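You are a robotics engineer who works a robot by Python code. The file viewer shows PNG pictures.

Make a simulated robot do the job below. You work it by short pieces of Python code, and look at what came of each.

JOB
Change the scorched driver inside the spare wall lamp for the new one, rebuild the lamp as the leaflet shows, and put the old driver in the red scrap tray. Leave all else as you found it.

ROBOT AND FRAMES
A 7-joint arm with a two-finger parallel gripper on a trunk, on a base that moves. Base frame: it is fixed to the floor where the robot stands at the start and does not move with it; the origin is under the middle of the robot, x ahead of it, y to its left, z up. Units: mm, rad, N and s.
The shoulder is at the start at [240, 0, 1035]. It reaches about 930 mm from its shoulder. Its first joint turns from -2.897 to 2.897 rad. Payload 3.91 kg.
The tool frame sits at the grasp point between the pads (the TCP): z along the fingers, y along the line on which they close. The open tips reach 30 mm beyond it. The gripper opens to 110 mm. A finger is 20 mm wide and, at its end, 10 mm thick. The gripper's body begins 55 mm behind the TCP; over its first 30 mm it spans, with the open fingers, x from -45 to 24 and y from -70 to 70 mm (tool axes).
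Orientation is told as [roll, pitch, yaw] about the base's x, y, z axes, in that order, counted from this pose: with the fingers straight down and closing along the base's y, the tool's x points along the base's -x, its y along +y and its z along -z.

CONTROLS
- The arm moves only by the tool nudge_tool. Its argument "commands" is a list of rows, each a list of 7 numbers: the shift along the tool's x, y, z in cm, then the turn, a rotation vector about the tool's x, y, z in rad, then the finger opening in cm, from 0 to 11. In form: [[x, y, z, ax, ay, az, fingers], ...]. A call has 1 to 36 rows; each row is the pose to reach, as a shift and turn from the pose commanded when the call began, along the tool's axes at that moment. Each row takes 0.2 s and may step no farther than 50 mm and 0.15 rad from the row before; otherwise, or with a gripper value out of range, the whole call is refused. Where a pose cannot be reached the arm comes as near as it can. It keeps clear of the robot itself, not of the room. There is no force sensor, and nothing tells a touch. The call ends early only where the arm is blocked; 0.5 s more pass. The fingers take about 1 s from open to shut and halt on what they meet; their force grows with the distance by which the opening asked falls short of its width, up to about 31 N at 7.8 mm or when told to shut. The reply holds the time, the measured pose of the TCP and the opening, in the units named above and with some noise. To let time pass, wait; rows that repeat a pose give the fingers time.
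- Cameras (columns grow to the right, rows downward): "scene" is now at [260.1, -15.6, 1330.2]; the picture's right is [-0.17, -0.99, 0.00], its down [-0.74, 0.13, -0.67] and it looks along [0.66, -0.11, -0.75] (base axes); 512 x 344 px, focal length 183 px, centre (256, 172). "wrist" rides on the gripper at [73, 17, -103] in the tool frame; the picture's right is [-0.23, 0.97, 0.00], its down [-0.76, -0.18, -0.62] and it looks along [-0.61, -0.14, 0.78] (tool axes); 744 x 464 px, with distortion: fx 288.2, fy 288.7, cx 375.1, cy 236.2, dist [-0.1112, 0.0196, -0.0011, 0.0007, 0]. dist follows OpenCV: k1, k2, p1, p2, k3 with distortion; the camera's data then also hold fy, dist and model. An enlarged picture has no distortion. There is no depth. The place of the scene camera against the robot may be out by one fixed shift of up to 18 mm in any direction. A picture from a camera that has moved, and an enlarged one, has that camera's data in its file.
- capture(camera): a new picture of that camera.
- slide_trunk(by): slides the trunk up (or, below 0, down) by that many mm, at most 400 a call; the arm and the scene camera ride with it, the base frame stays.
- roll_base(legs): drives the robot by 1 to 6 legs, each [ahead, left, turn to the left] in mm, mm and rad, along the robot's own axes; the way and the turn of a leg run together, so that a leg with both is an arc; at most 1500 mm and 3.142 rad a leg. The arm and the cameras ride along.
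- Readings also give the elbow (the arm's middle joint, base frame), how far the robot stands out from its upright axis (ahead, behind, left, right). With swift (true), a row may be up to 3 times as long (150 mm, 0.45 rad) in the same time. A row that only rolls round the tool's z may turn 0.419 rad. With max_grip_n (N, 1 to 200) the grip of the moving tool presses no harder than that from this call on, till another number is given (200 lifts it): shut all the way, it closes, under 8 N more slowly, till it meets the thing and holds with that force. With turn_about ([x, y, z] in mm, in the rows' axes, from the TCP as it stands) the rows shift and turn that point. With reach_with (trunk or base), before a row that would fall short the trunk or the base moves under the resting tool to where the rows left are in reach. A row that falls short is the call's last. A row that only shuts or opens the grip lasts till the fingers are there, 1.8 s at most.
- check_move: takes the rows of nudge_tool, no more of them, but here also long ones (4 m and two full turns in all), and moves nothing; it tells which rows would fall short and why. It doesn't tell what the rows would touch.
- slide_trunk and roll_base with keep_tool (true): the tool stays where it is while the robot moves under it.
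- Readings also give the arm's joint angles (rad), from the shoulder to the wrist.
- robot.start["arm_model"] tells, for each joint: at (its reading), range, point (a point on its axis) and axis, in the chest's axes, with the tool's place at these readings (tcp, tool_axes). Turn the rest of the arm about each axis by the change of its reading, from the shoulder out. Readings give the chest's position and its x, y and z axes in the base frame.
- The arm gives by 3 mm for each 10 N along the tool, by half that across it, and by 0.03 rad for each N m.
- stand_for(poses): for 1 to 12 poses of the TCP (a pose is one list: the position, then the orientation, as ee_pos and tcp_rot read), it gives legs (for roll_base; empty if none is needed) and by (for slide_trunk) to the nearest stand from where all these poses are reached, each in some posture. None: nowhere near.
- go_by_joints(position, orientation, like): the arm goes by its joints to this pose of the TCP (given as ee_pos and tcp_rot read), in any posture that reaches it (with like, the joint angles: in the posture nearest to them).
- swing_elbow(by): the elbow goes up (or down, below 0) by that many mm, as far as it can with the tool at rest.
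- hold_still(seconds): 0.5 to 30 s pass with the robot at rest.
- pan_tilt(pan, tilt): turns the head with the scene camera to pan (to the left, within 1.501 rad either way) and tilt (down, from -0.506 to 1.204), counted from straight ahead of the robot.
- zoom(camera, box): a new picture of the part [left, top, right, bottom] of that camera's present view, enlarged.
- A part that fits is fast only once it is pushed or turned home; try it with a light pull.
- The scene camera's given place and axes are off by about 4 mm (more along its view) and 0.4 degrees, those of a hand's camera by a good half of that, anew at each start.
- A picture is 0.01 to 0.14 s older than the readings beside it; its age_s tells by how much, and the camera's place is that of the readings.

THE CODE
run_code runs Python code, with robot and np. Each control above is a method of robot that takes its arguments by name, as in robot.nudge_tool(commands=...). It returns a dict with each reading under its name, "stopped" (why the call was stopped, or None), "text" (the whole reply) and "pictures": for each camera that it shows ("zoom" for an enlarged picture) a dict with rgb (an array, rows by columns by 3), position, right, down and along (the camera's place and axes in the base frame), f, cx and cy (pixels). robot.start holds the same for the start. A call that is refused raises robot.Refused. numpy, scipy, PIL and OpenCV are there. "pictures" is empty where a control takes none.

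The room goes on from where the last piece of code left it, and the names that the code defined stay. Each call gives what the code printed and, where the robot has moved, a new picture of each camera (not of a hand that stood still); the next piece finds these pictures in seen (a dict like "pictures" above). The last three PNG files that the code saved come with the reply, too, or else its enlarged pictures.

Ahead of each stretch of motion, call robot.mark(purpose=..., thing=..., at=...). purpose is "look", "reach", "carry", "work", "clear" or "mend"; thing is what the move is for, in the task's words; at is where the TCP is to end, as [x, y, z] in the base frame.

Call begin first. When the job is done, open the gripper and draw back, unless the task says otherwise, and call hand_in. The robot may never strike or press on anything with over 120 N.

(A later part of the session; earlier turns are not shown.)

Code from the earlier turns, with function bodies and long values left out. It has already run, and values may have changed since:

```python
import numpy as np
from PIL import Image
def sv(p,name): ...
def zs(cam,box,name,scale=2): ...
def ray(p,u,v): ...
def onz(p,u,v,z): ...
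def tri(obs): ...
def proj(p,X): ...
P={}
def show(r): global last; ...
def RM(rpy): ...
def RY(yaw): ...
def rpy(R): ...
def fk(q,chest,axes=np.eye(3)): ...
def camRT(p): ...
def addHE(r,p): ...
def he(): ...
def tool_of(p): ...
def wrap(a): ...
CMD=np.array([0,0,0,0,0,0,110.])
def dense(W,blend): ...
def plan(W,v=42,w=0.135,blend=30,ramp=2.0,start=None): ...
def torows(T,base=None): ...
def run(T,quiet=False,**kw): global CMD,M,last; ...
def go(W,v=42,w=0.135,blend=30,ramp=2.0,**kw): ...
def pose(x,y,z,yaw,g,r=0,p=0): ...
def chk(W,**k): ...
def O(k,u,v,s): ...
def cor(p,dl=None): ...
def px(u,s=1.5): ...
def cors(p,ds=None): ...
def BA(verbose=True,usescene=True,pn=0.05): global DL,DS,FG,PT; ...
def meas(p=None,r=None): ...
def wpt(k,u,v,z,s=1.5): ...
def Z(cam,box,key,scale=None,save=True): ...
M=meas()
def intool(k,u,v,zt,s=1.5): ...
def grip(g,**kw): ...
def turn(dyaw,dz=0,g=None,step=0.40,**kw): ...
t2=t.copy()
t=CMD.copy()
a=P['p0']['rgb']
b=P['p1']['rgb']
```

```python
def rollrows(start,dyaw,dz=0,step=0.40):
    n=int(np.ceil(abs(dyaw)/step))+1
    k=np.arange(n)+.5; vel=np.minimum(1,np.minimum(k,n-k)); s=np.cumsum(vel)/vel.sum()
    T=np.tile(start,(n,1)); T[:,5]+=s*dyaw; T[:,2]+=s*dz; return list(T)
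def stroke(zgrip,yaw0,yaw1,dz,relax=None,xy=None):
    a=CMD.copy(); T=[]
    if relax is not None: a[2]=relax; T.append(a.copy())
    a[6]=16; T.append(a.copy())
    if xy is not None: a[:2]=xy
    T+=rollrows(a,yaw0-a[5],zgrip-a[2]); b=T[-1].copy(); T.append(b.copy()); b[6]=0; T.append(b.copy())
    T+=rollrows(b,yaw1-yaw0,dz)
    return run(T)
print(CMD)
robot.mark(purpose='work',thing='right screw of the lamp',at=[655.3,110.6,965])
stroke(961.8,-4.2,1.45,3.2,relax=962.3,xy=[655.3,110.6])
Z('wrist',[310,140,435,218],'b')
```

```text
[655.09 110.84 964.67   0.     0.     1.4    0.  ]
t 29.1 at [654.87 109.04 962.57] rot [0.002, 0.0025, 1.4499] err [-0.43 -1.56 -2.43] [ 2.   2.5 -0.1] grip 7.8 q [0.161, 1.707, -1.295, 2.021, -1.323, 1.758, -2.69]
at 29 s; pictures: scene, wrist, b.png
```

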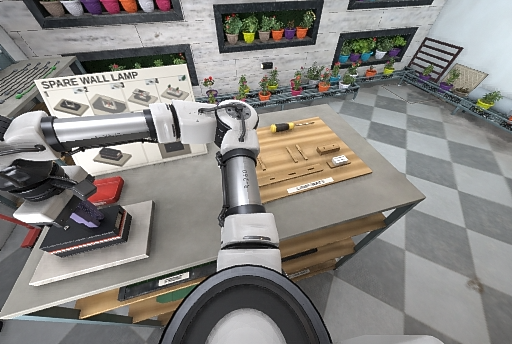

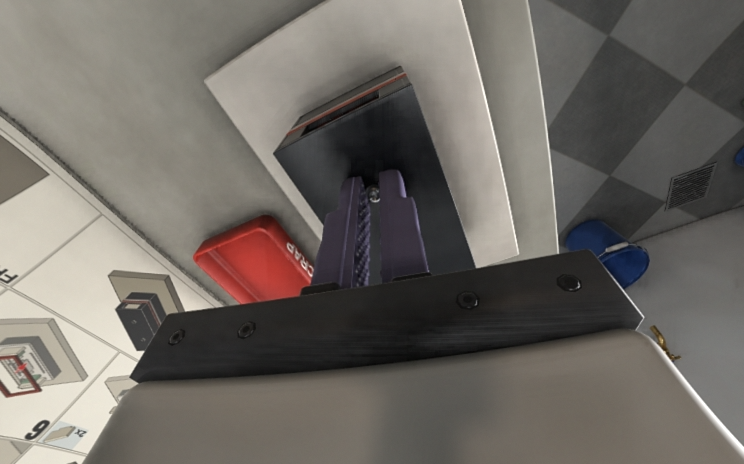

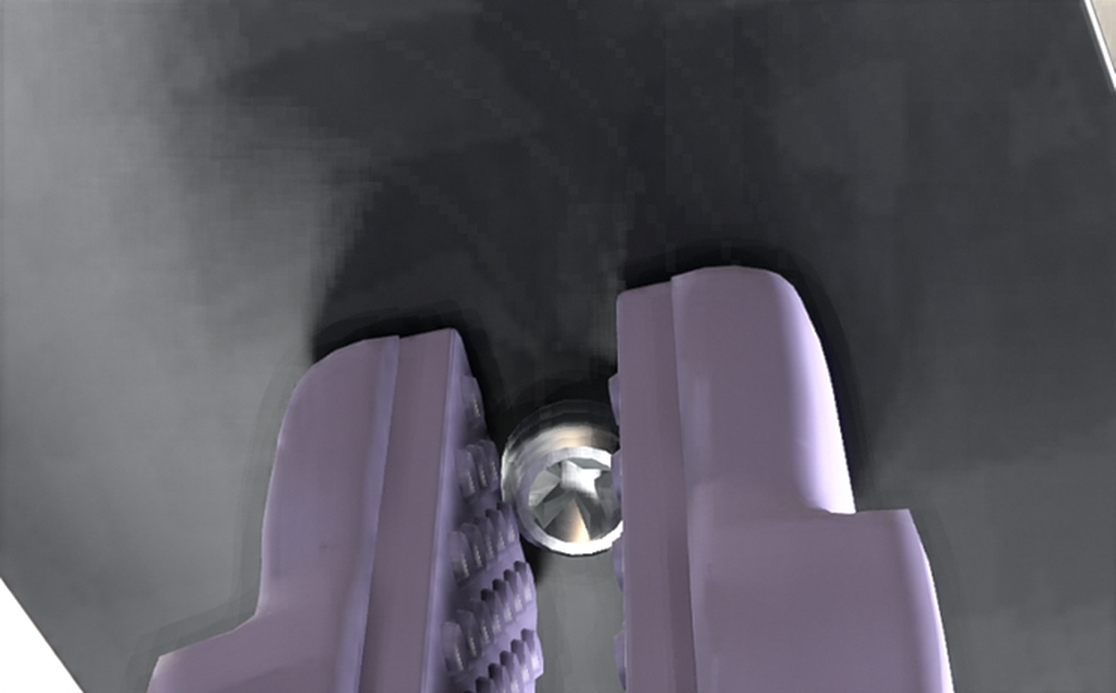

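```python
zg=962.5
for k in range(3):
    stroke(zg,-4.25,1.5,3.2,relax=zg+.2,xy=[655.3,110.3])
    zg+=0.75
    if M[2]-CMD[2]>-1.2 or last['grip_width']<6: break
Z('wrist',[310,140,435,218],'b')
Z('scene',[50,185,135,242],'a')
```

```text
t 37.4 at [655.25 108.95 963.83] rot [0.0085, 0.0018, 1.5052] err [-0.05 -1.35 -1.87] [8.5 1.8 5.2] grip 7.8 q [0.164, 1.703, -1.297, 2.023, -1.321, 1.752, -2.749]
t 45.9 at [655.59 109.43 963.85] rot [0.0054, -0.0016, 1.5034] err [ 0.29 -0.87 -2.6 ] [ 5.4 -1.6  3.4] grip 8.0 q [0.173, 1.737, -1.311, 2.021, -1.3, 1.723, -2.754]
t 54.5 at [655.63 108.54 964.86] rot [0.0043, 0.0012, 1.5015] err [ 0.33 -1.76 -2.34] [4.3 1.2 1.5] grip 8.0 q [0.164, 1.705, -1.292, 2.021, -1.321, 1.758, -2.744]
at 54 s; pictures: scene, wrist, b.png, a.png
```

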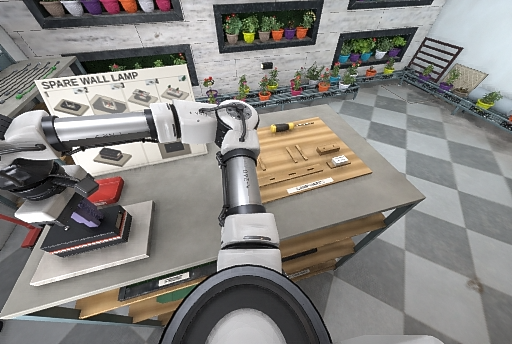

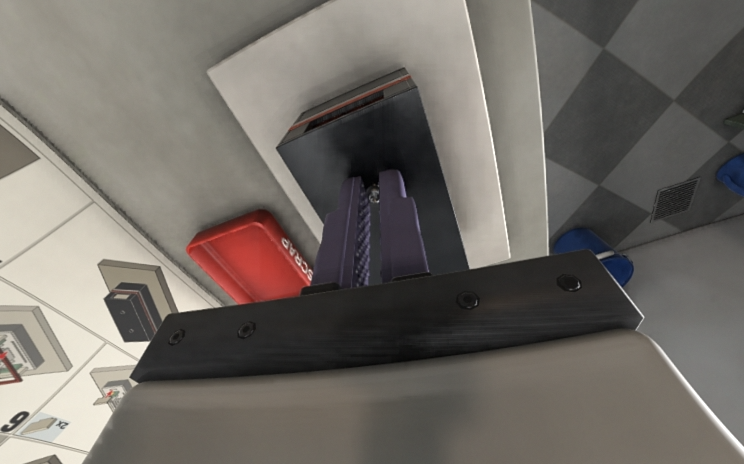

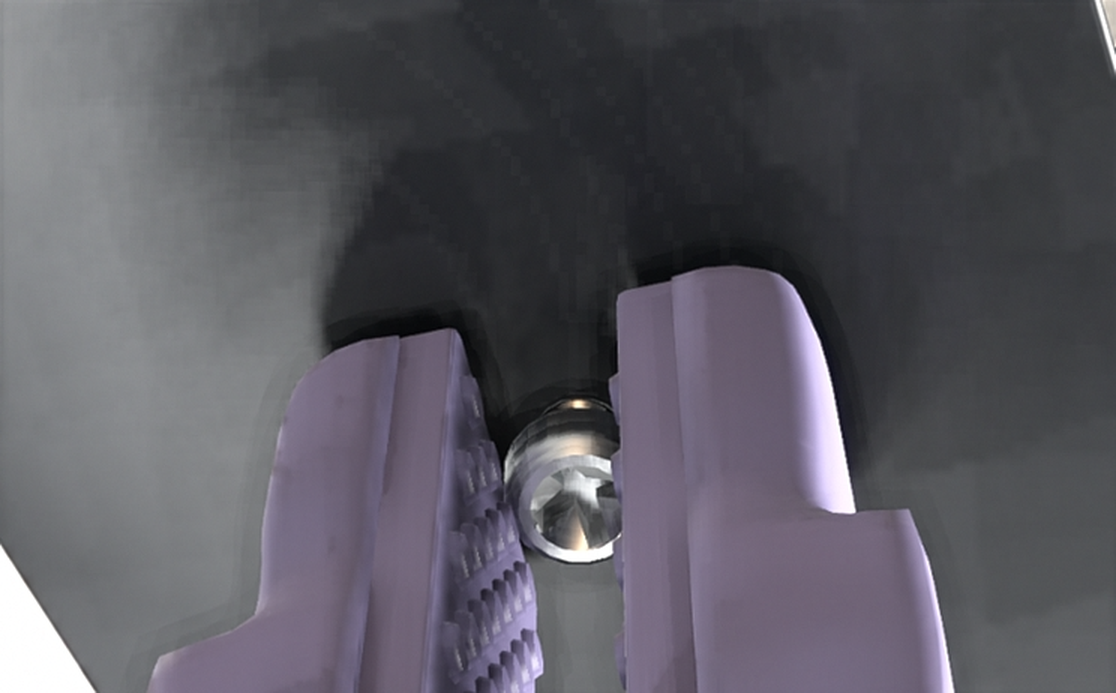

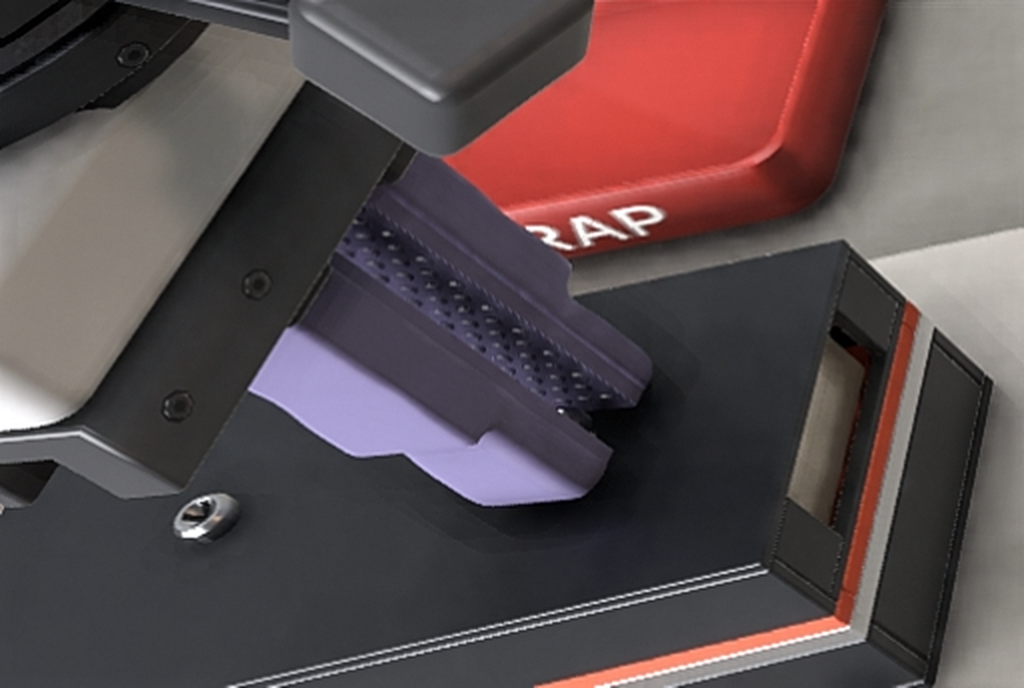

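```python
Z('scene',[110,76,180,123],'c')
n1=5
for k in range(3):
    stroke(zg,-4.25,1.5,3.2,relax=zg+.2,xy=[655.4,109.5]); n1+=1
    zg+=0.8
    if M[2]-CMD[2]>-1.2 or last['grip_width']<6: break
Z('wrist',[310,140,435,218],'b')
Z('scene',[50,185,135,242],'a')
```

```text
t 62.8 at [655.66 109.04 966.94] rot [0.0021, 0.0019, 1.5017] err [ 0.26 -0.46 -1.01] [2.1 1.9 1.7] grip 7.8 q [0.169, 1.737, -1.295, 2.014, -1.299, 1.744, -2.754]
at 63 s; pictures: scene, wrist, c.png, b.png, a.png
```

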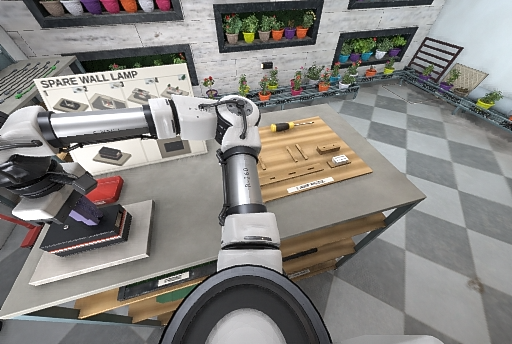

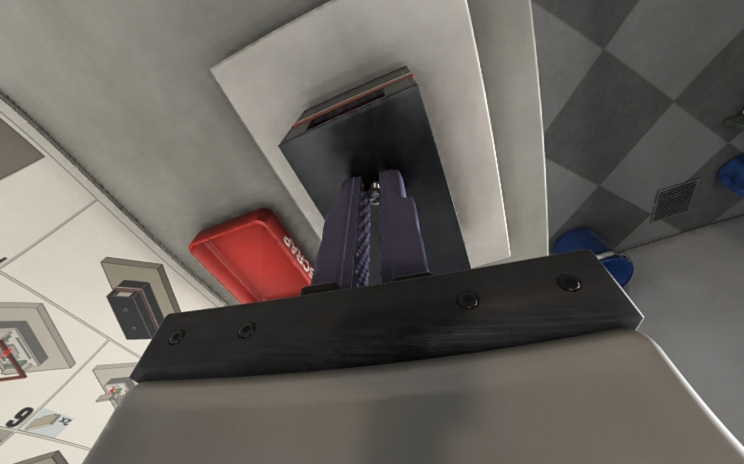

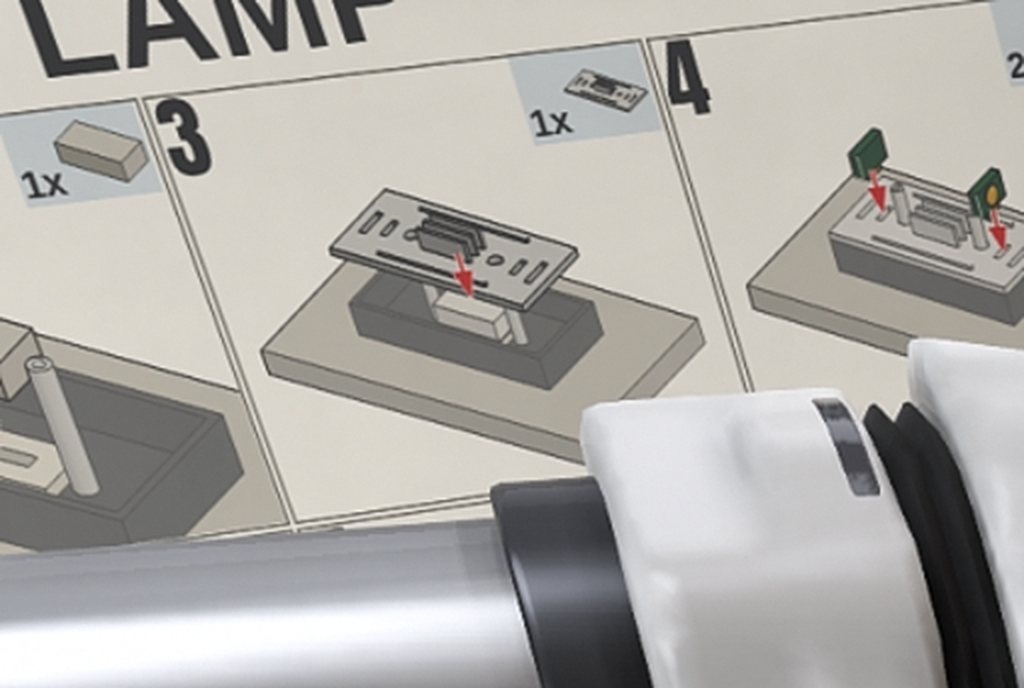

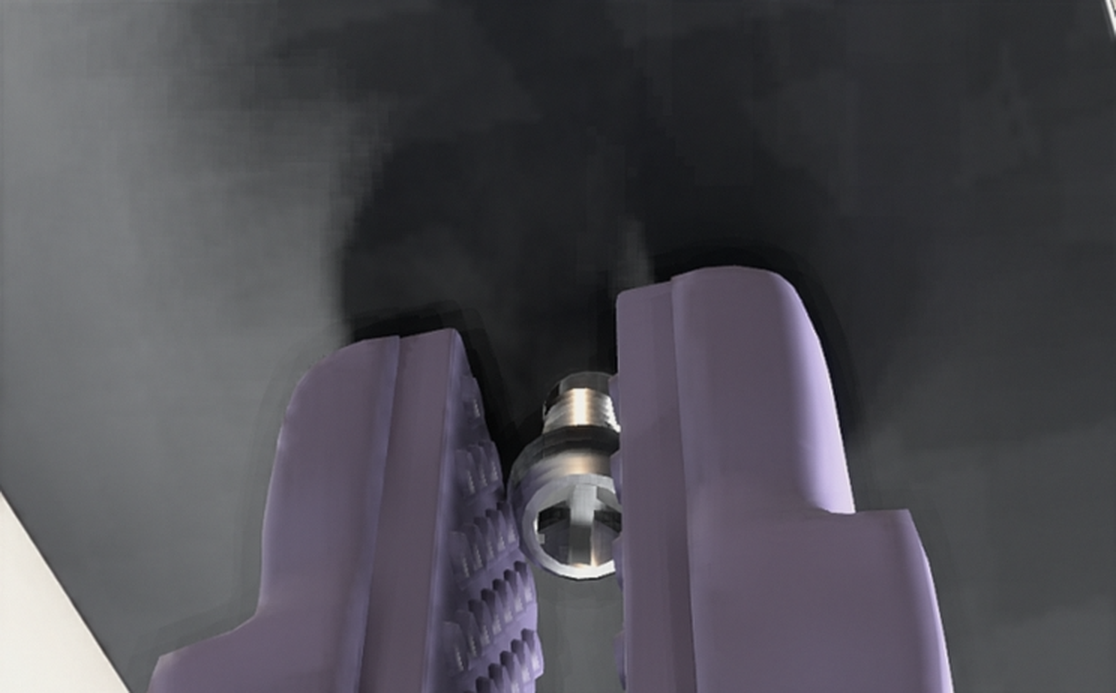

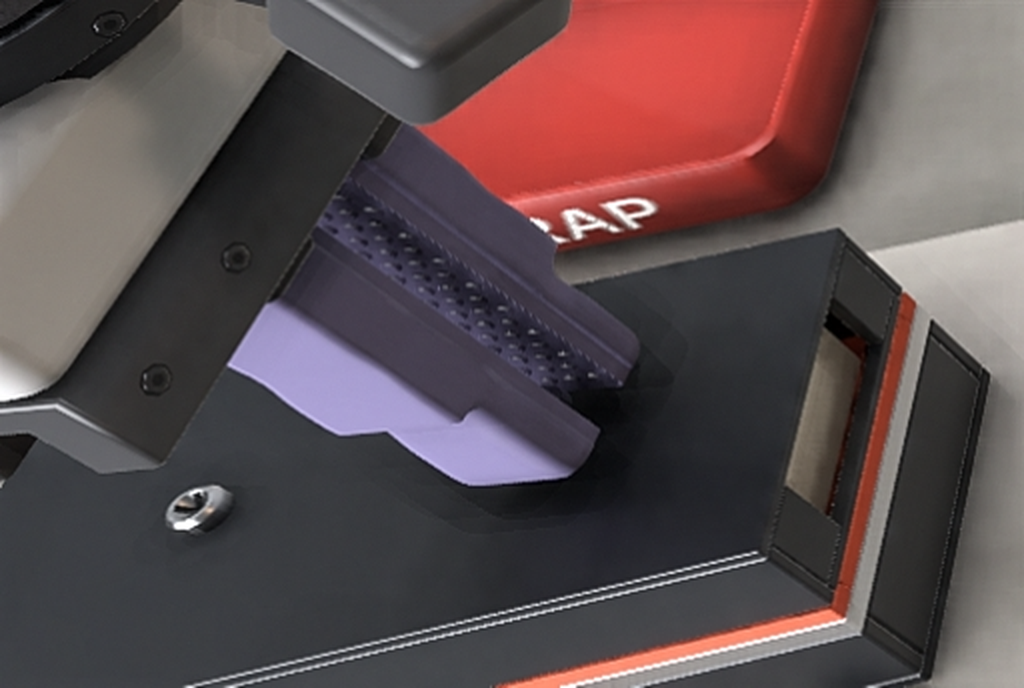

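```python
Z('wrist',[350,168,400,208],'b')
Z('wrist',[270,55,430,155],'c')
Z('scene',[95,200,140,245],'a')
print(P['b']['f'])
```

```text
3298.5
at 63 s; pictures: b.png, c.png, a.png
```

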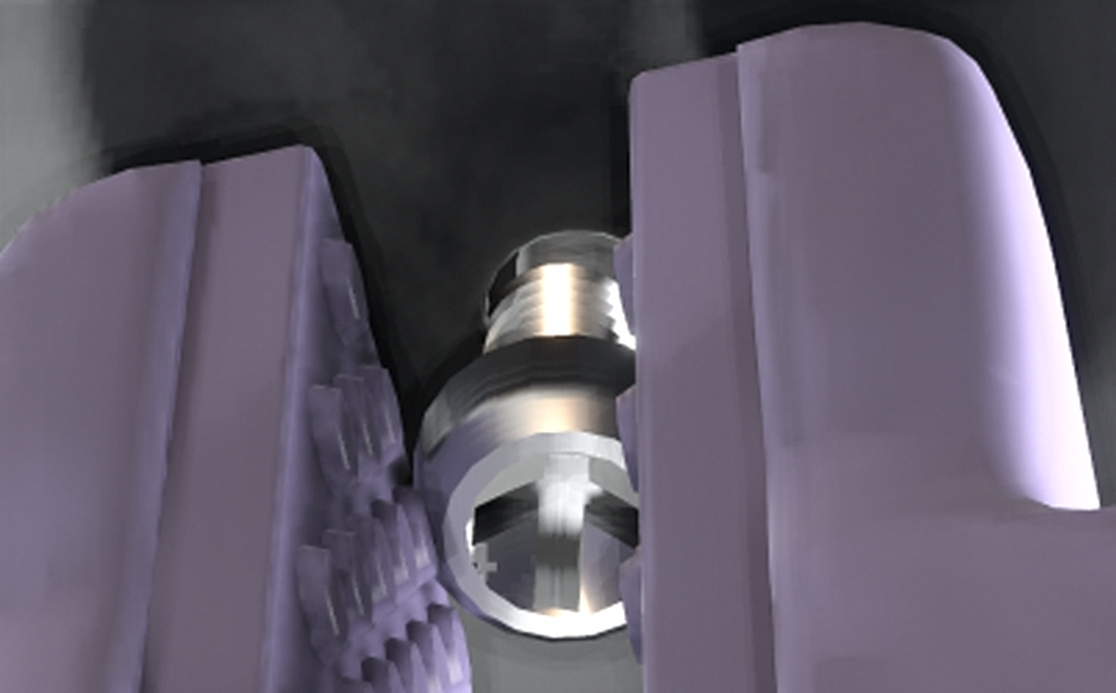

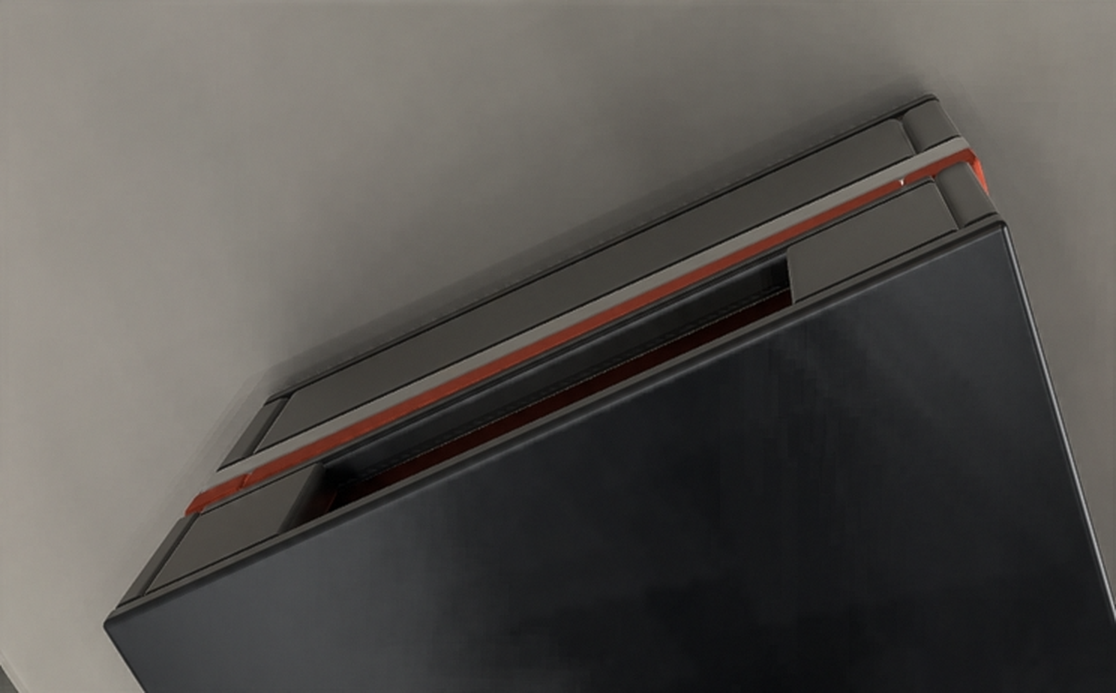

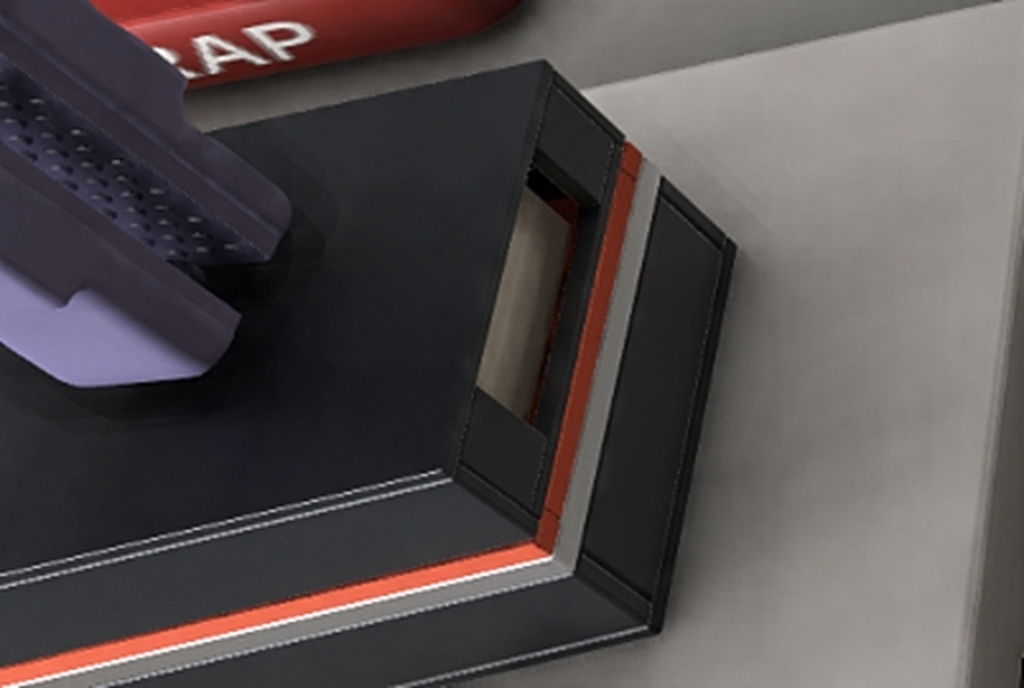

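```python
robot.mark(purpose='carry',thing='right screw of the lamp',at=[655.4,109.3,985])
t=CMD.copy(); t[2]+=4; go([t],v=3,ramp=0)
if M[2]-CMD[2]>-2:
    t=CMD.copy(); t[2]=985; go([t],v=10)
Z('wrist',[310,140,435,218],'r1')
Z('scene',[60,180,135,235],'a')
```

```text
t 63.4 at [656.18 109.24 971.92] rot [0.0014, 0.002, 1.5005] err [ 0.78 -0.26 -0.03] [1.4 2.  0.5] grip 7.8 q [0.169, 1.742, -1.288, 2.009, -1.29, 1.749, -2.752]
t 64.5 at [656.44 109.52 985.45] rot [0.0016, 0.0022, 1.4986] err [1.04 0.02 0.45] [ 1.6  2.2 -1.4] grip 7.8 q [0.164, 1.759, -1.265, 1.991, -1.267, 1.766, -2.754]
at 65 s; pictures: scene, wrist, r1.png, a.png
```

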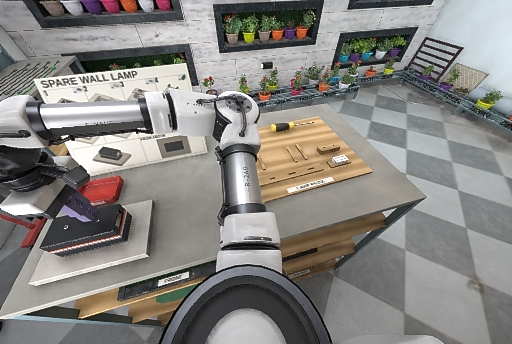

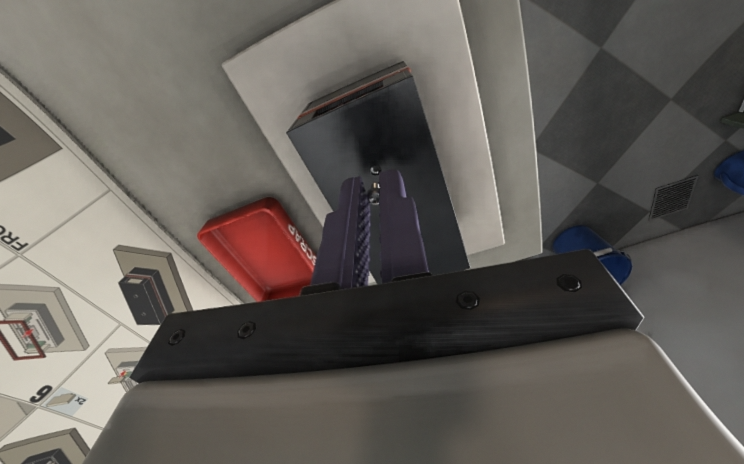

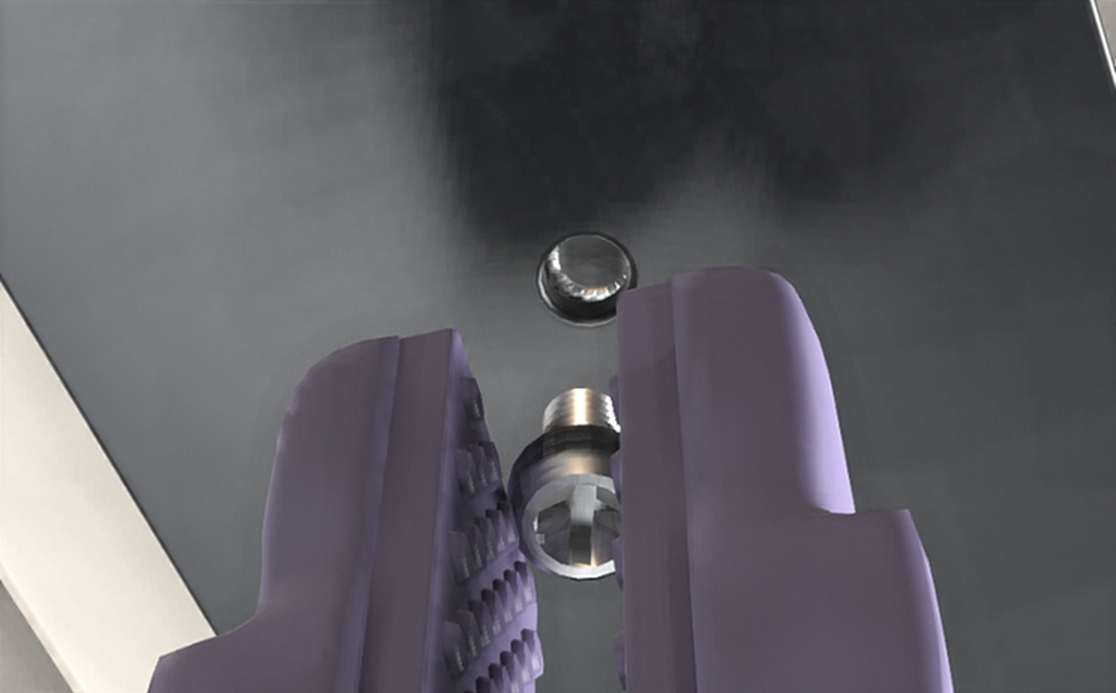

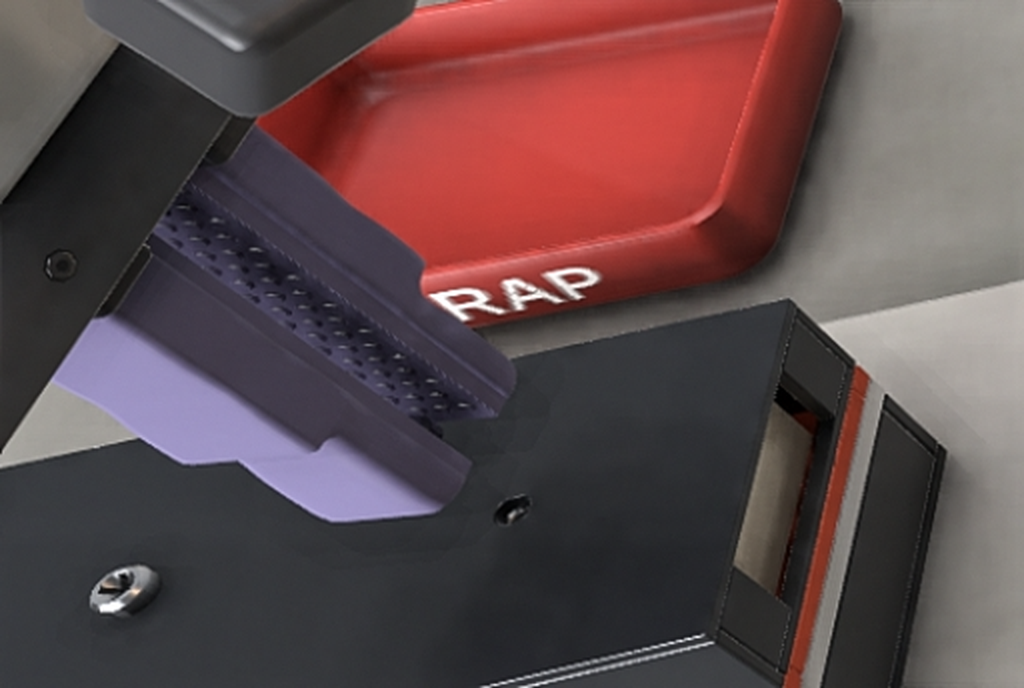

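```python
print('R hole',wpt('r1',587,279,930.7))
W=[pose(660,100,1015,1.35,0),pose(740,-340,1050,-0.3,0)]
chk(W)
robot.mark(purpose='carry',thing='right screw of the lamp',at=[858,-553,925])
go(W,v=46,w=0.14)
Z('wrist',[150,0,600,300],'b0')
```

```text
R hole [655.95 109.78 930.7 ]
16 every row is in reach
t 68.1 at [ 739.61 -341.19 1049.72] rot [0.0015, -0.0022, -0.3027] err [-0.39 -1.19 -0.28] [ 1.5 -2.2 -2.7] grip 7.8 q [1.457, 1.897, -1.148, 2.03, -1.084, 1.775, -2.145]
at 68 s; pictures: scene, wrist, b0.png
```

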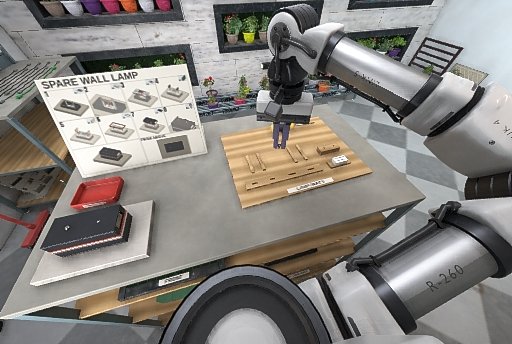

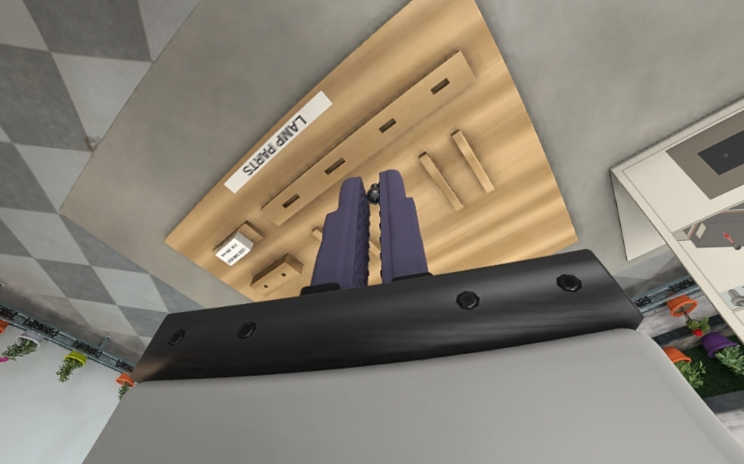

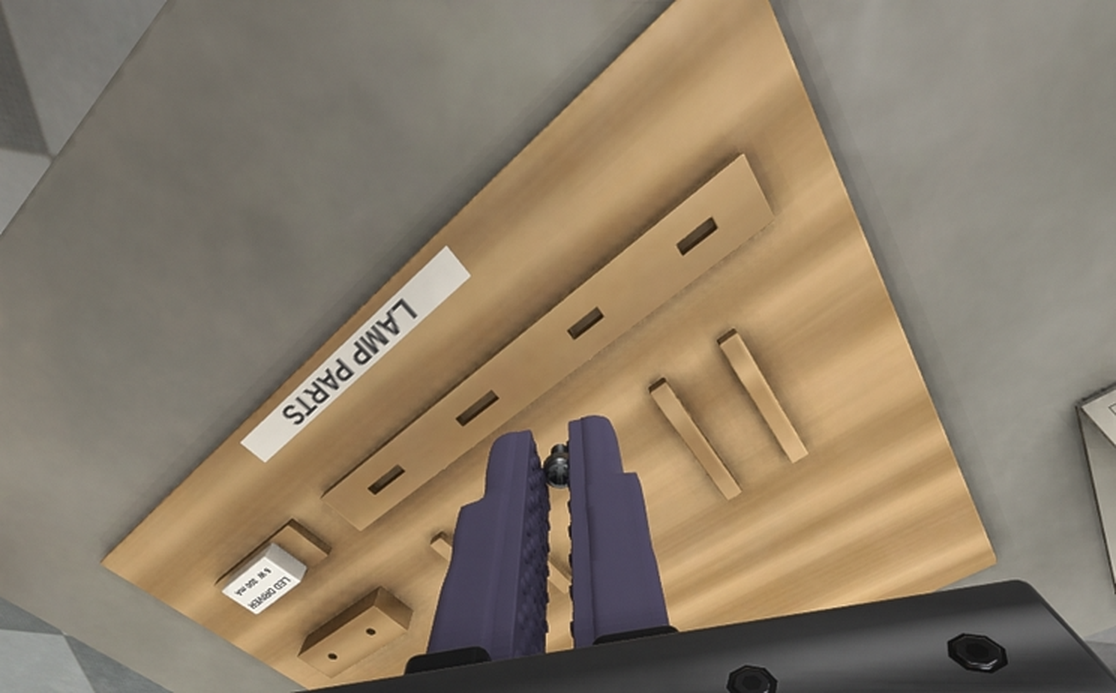

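```python
Z('scene',[265,132,297,154],'sc1')
Z('wrist',[360,175,392,211],'wc1')
Z('scene',[128,78,198,125],'c')
```

```text
at 68 s; pictures: sc1.png, wc1.png, c.png
```

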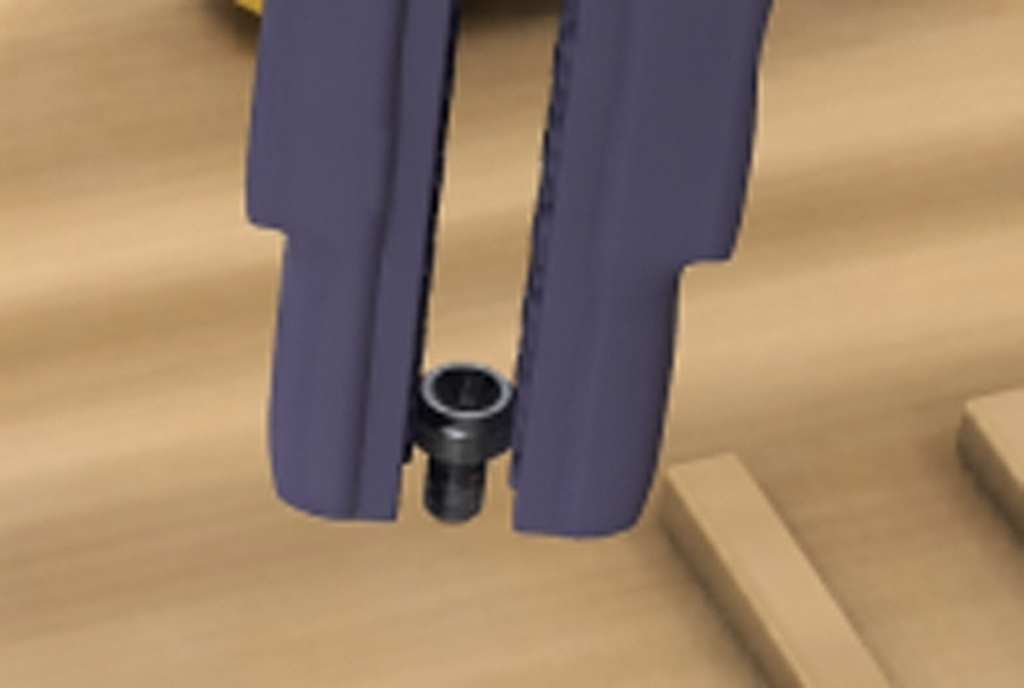

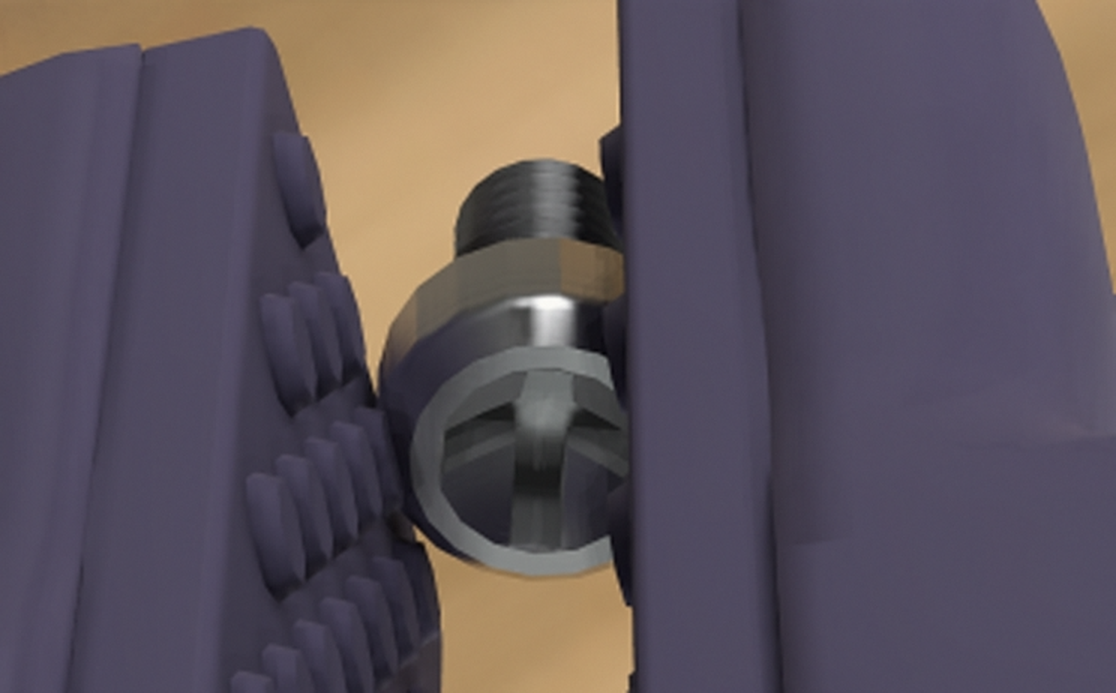

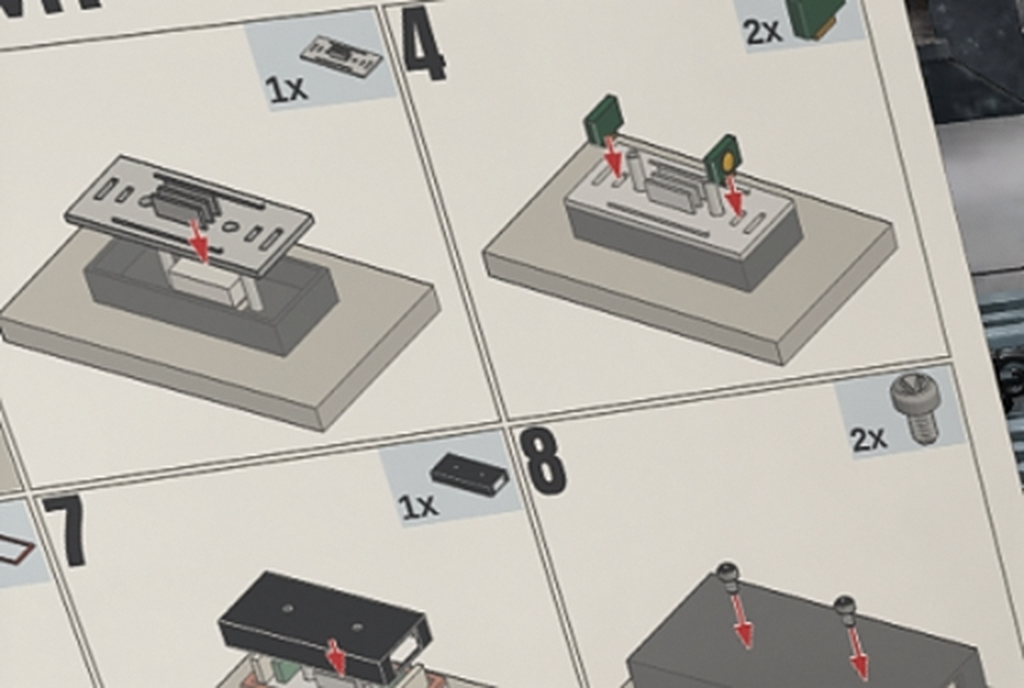

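```python
Z('wrist',[360,45,520,215],'b1')
Z('wrist',[255,140,375,230],'b2')
Z('wrist',[205,212,325,302],'b3')
```

```text
at 68 s; pictures: b1.png, b2.png, b3.png
```

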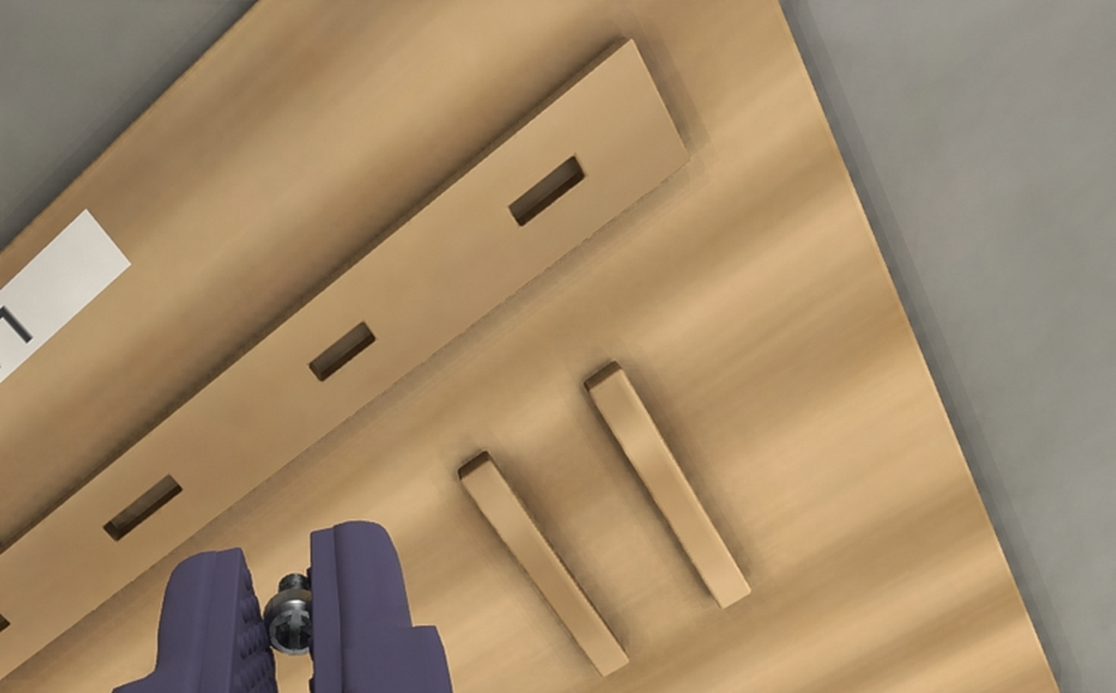

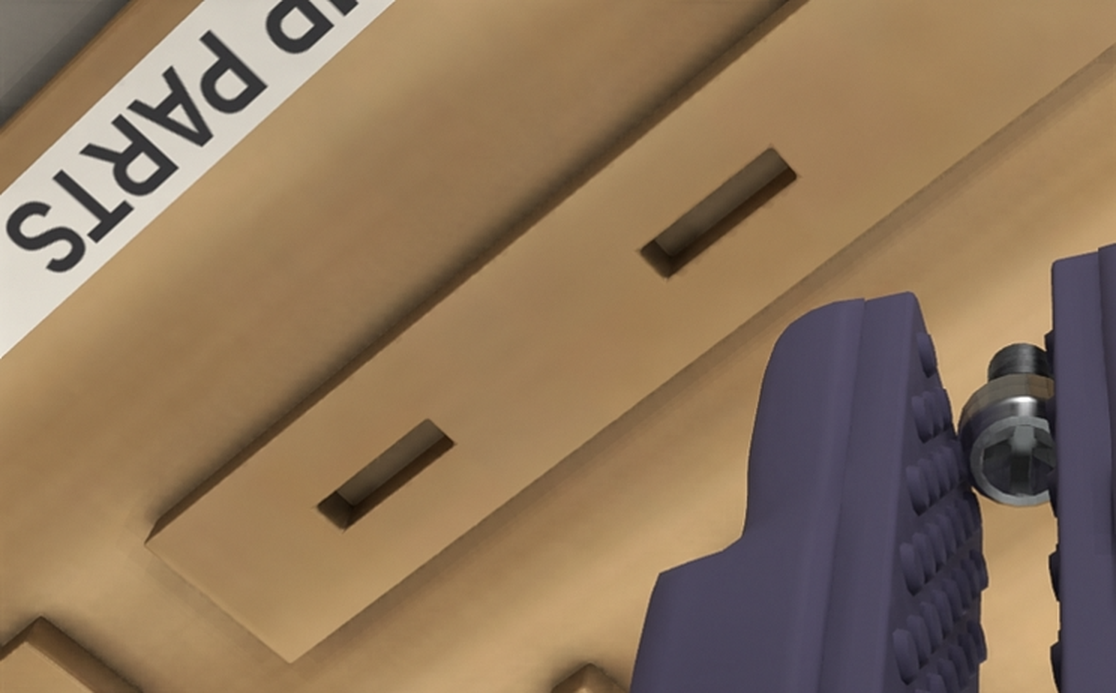

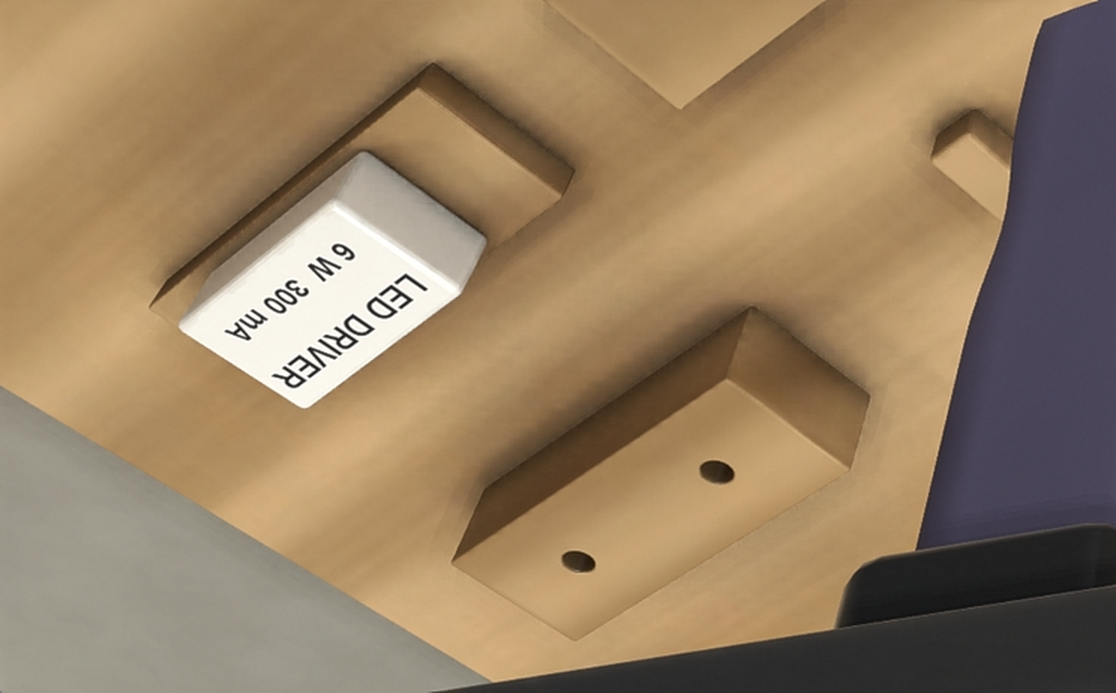

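```python
Z('scene',[228,145,308,199],'t1')
Z('scene',[280,135,360,189],'t2')
Z('scene',[50,85,135,142],'c')
```

```text
at 68 s; pictures: t1.png, t2.png, c.png
```

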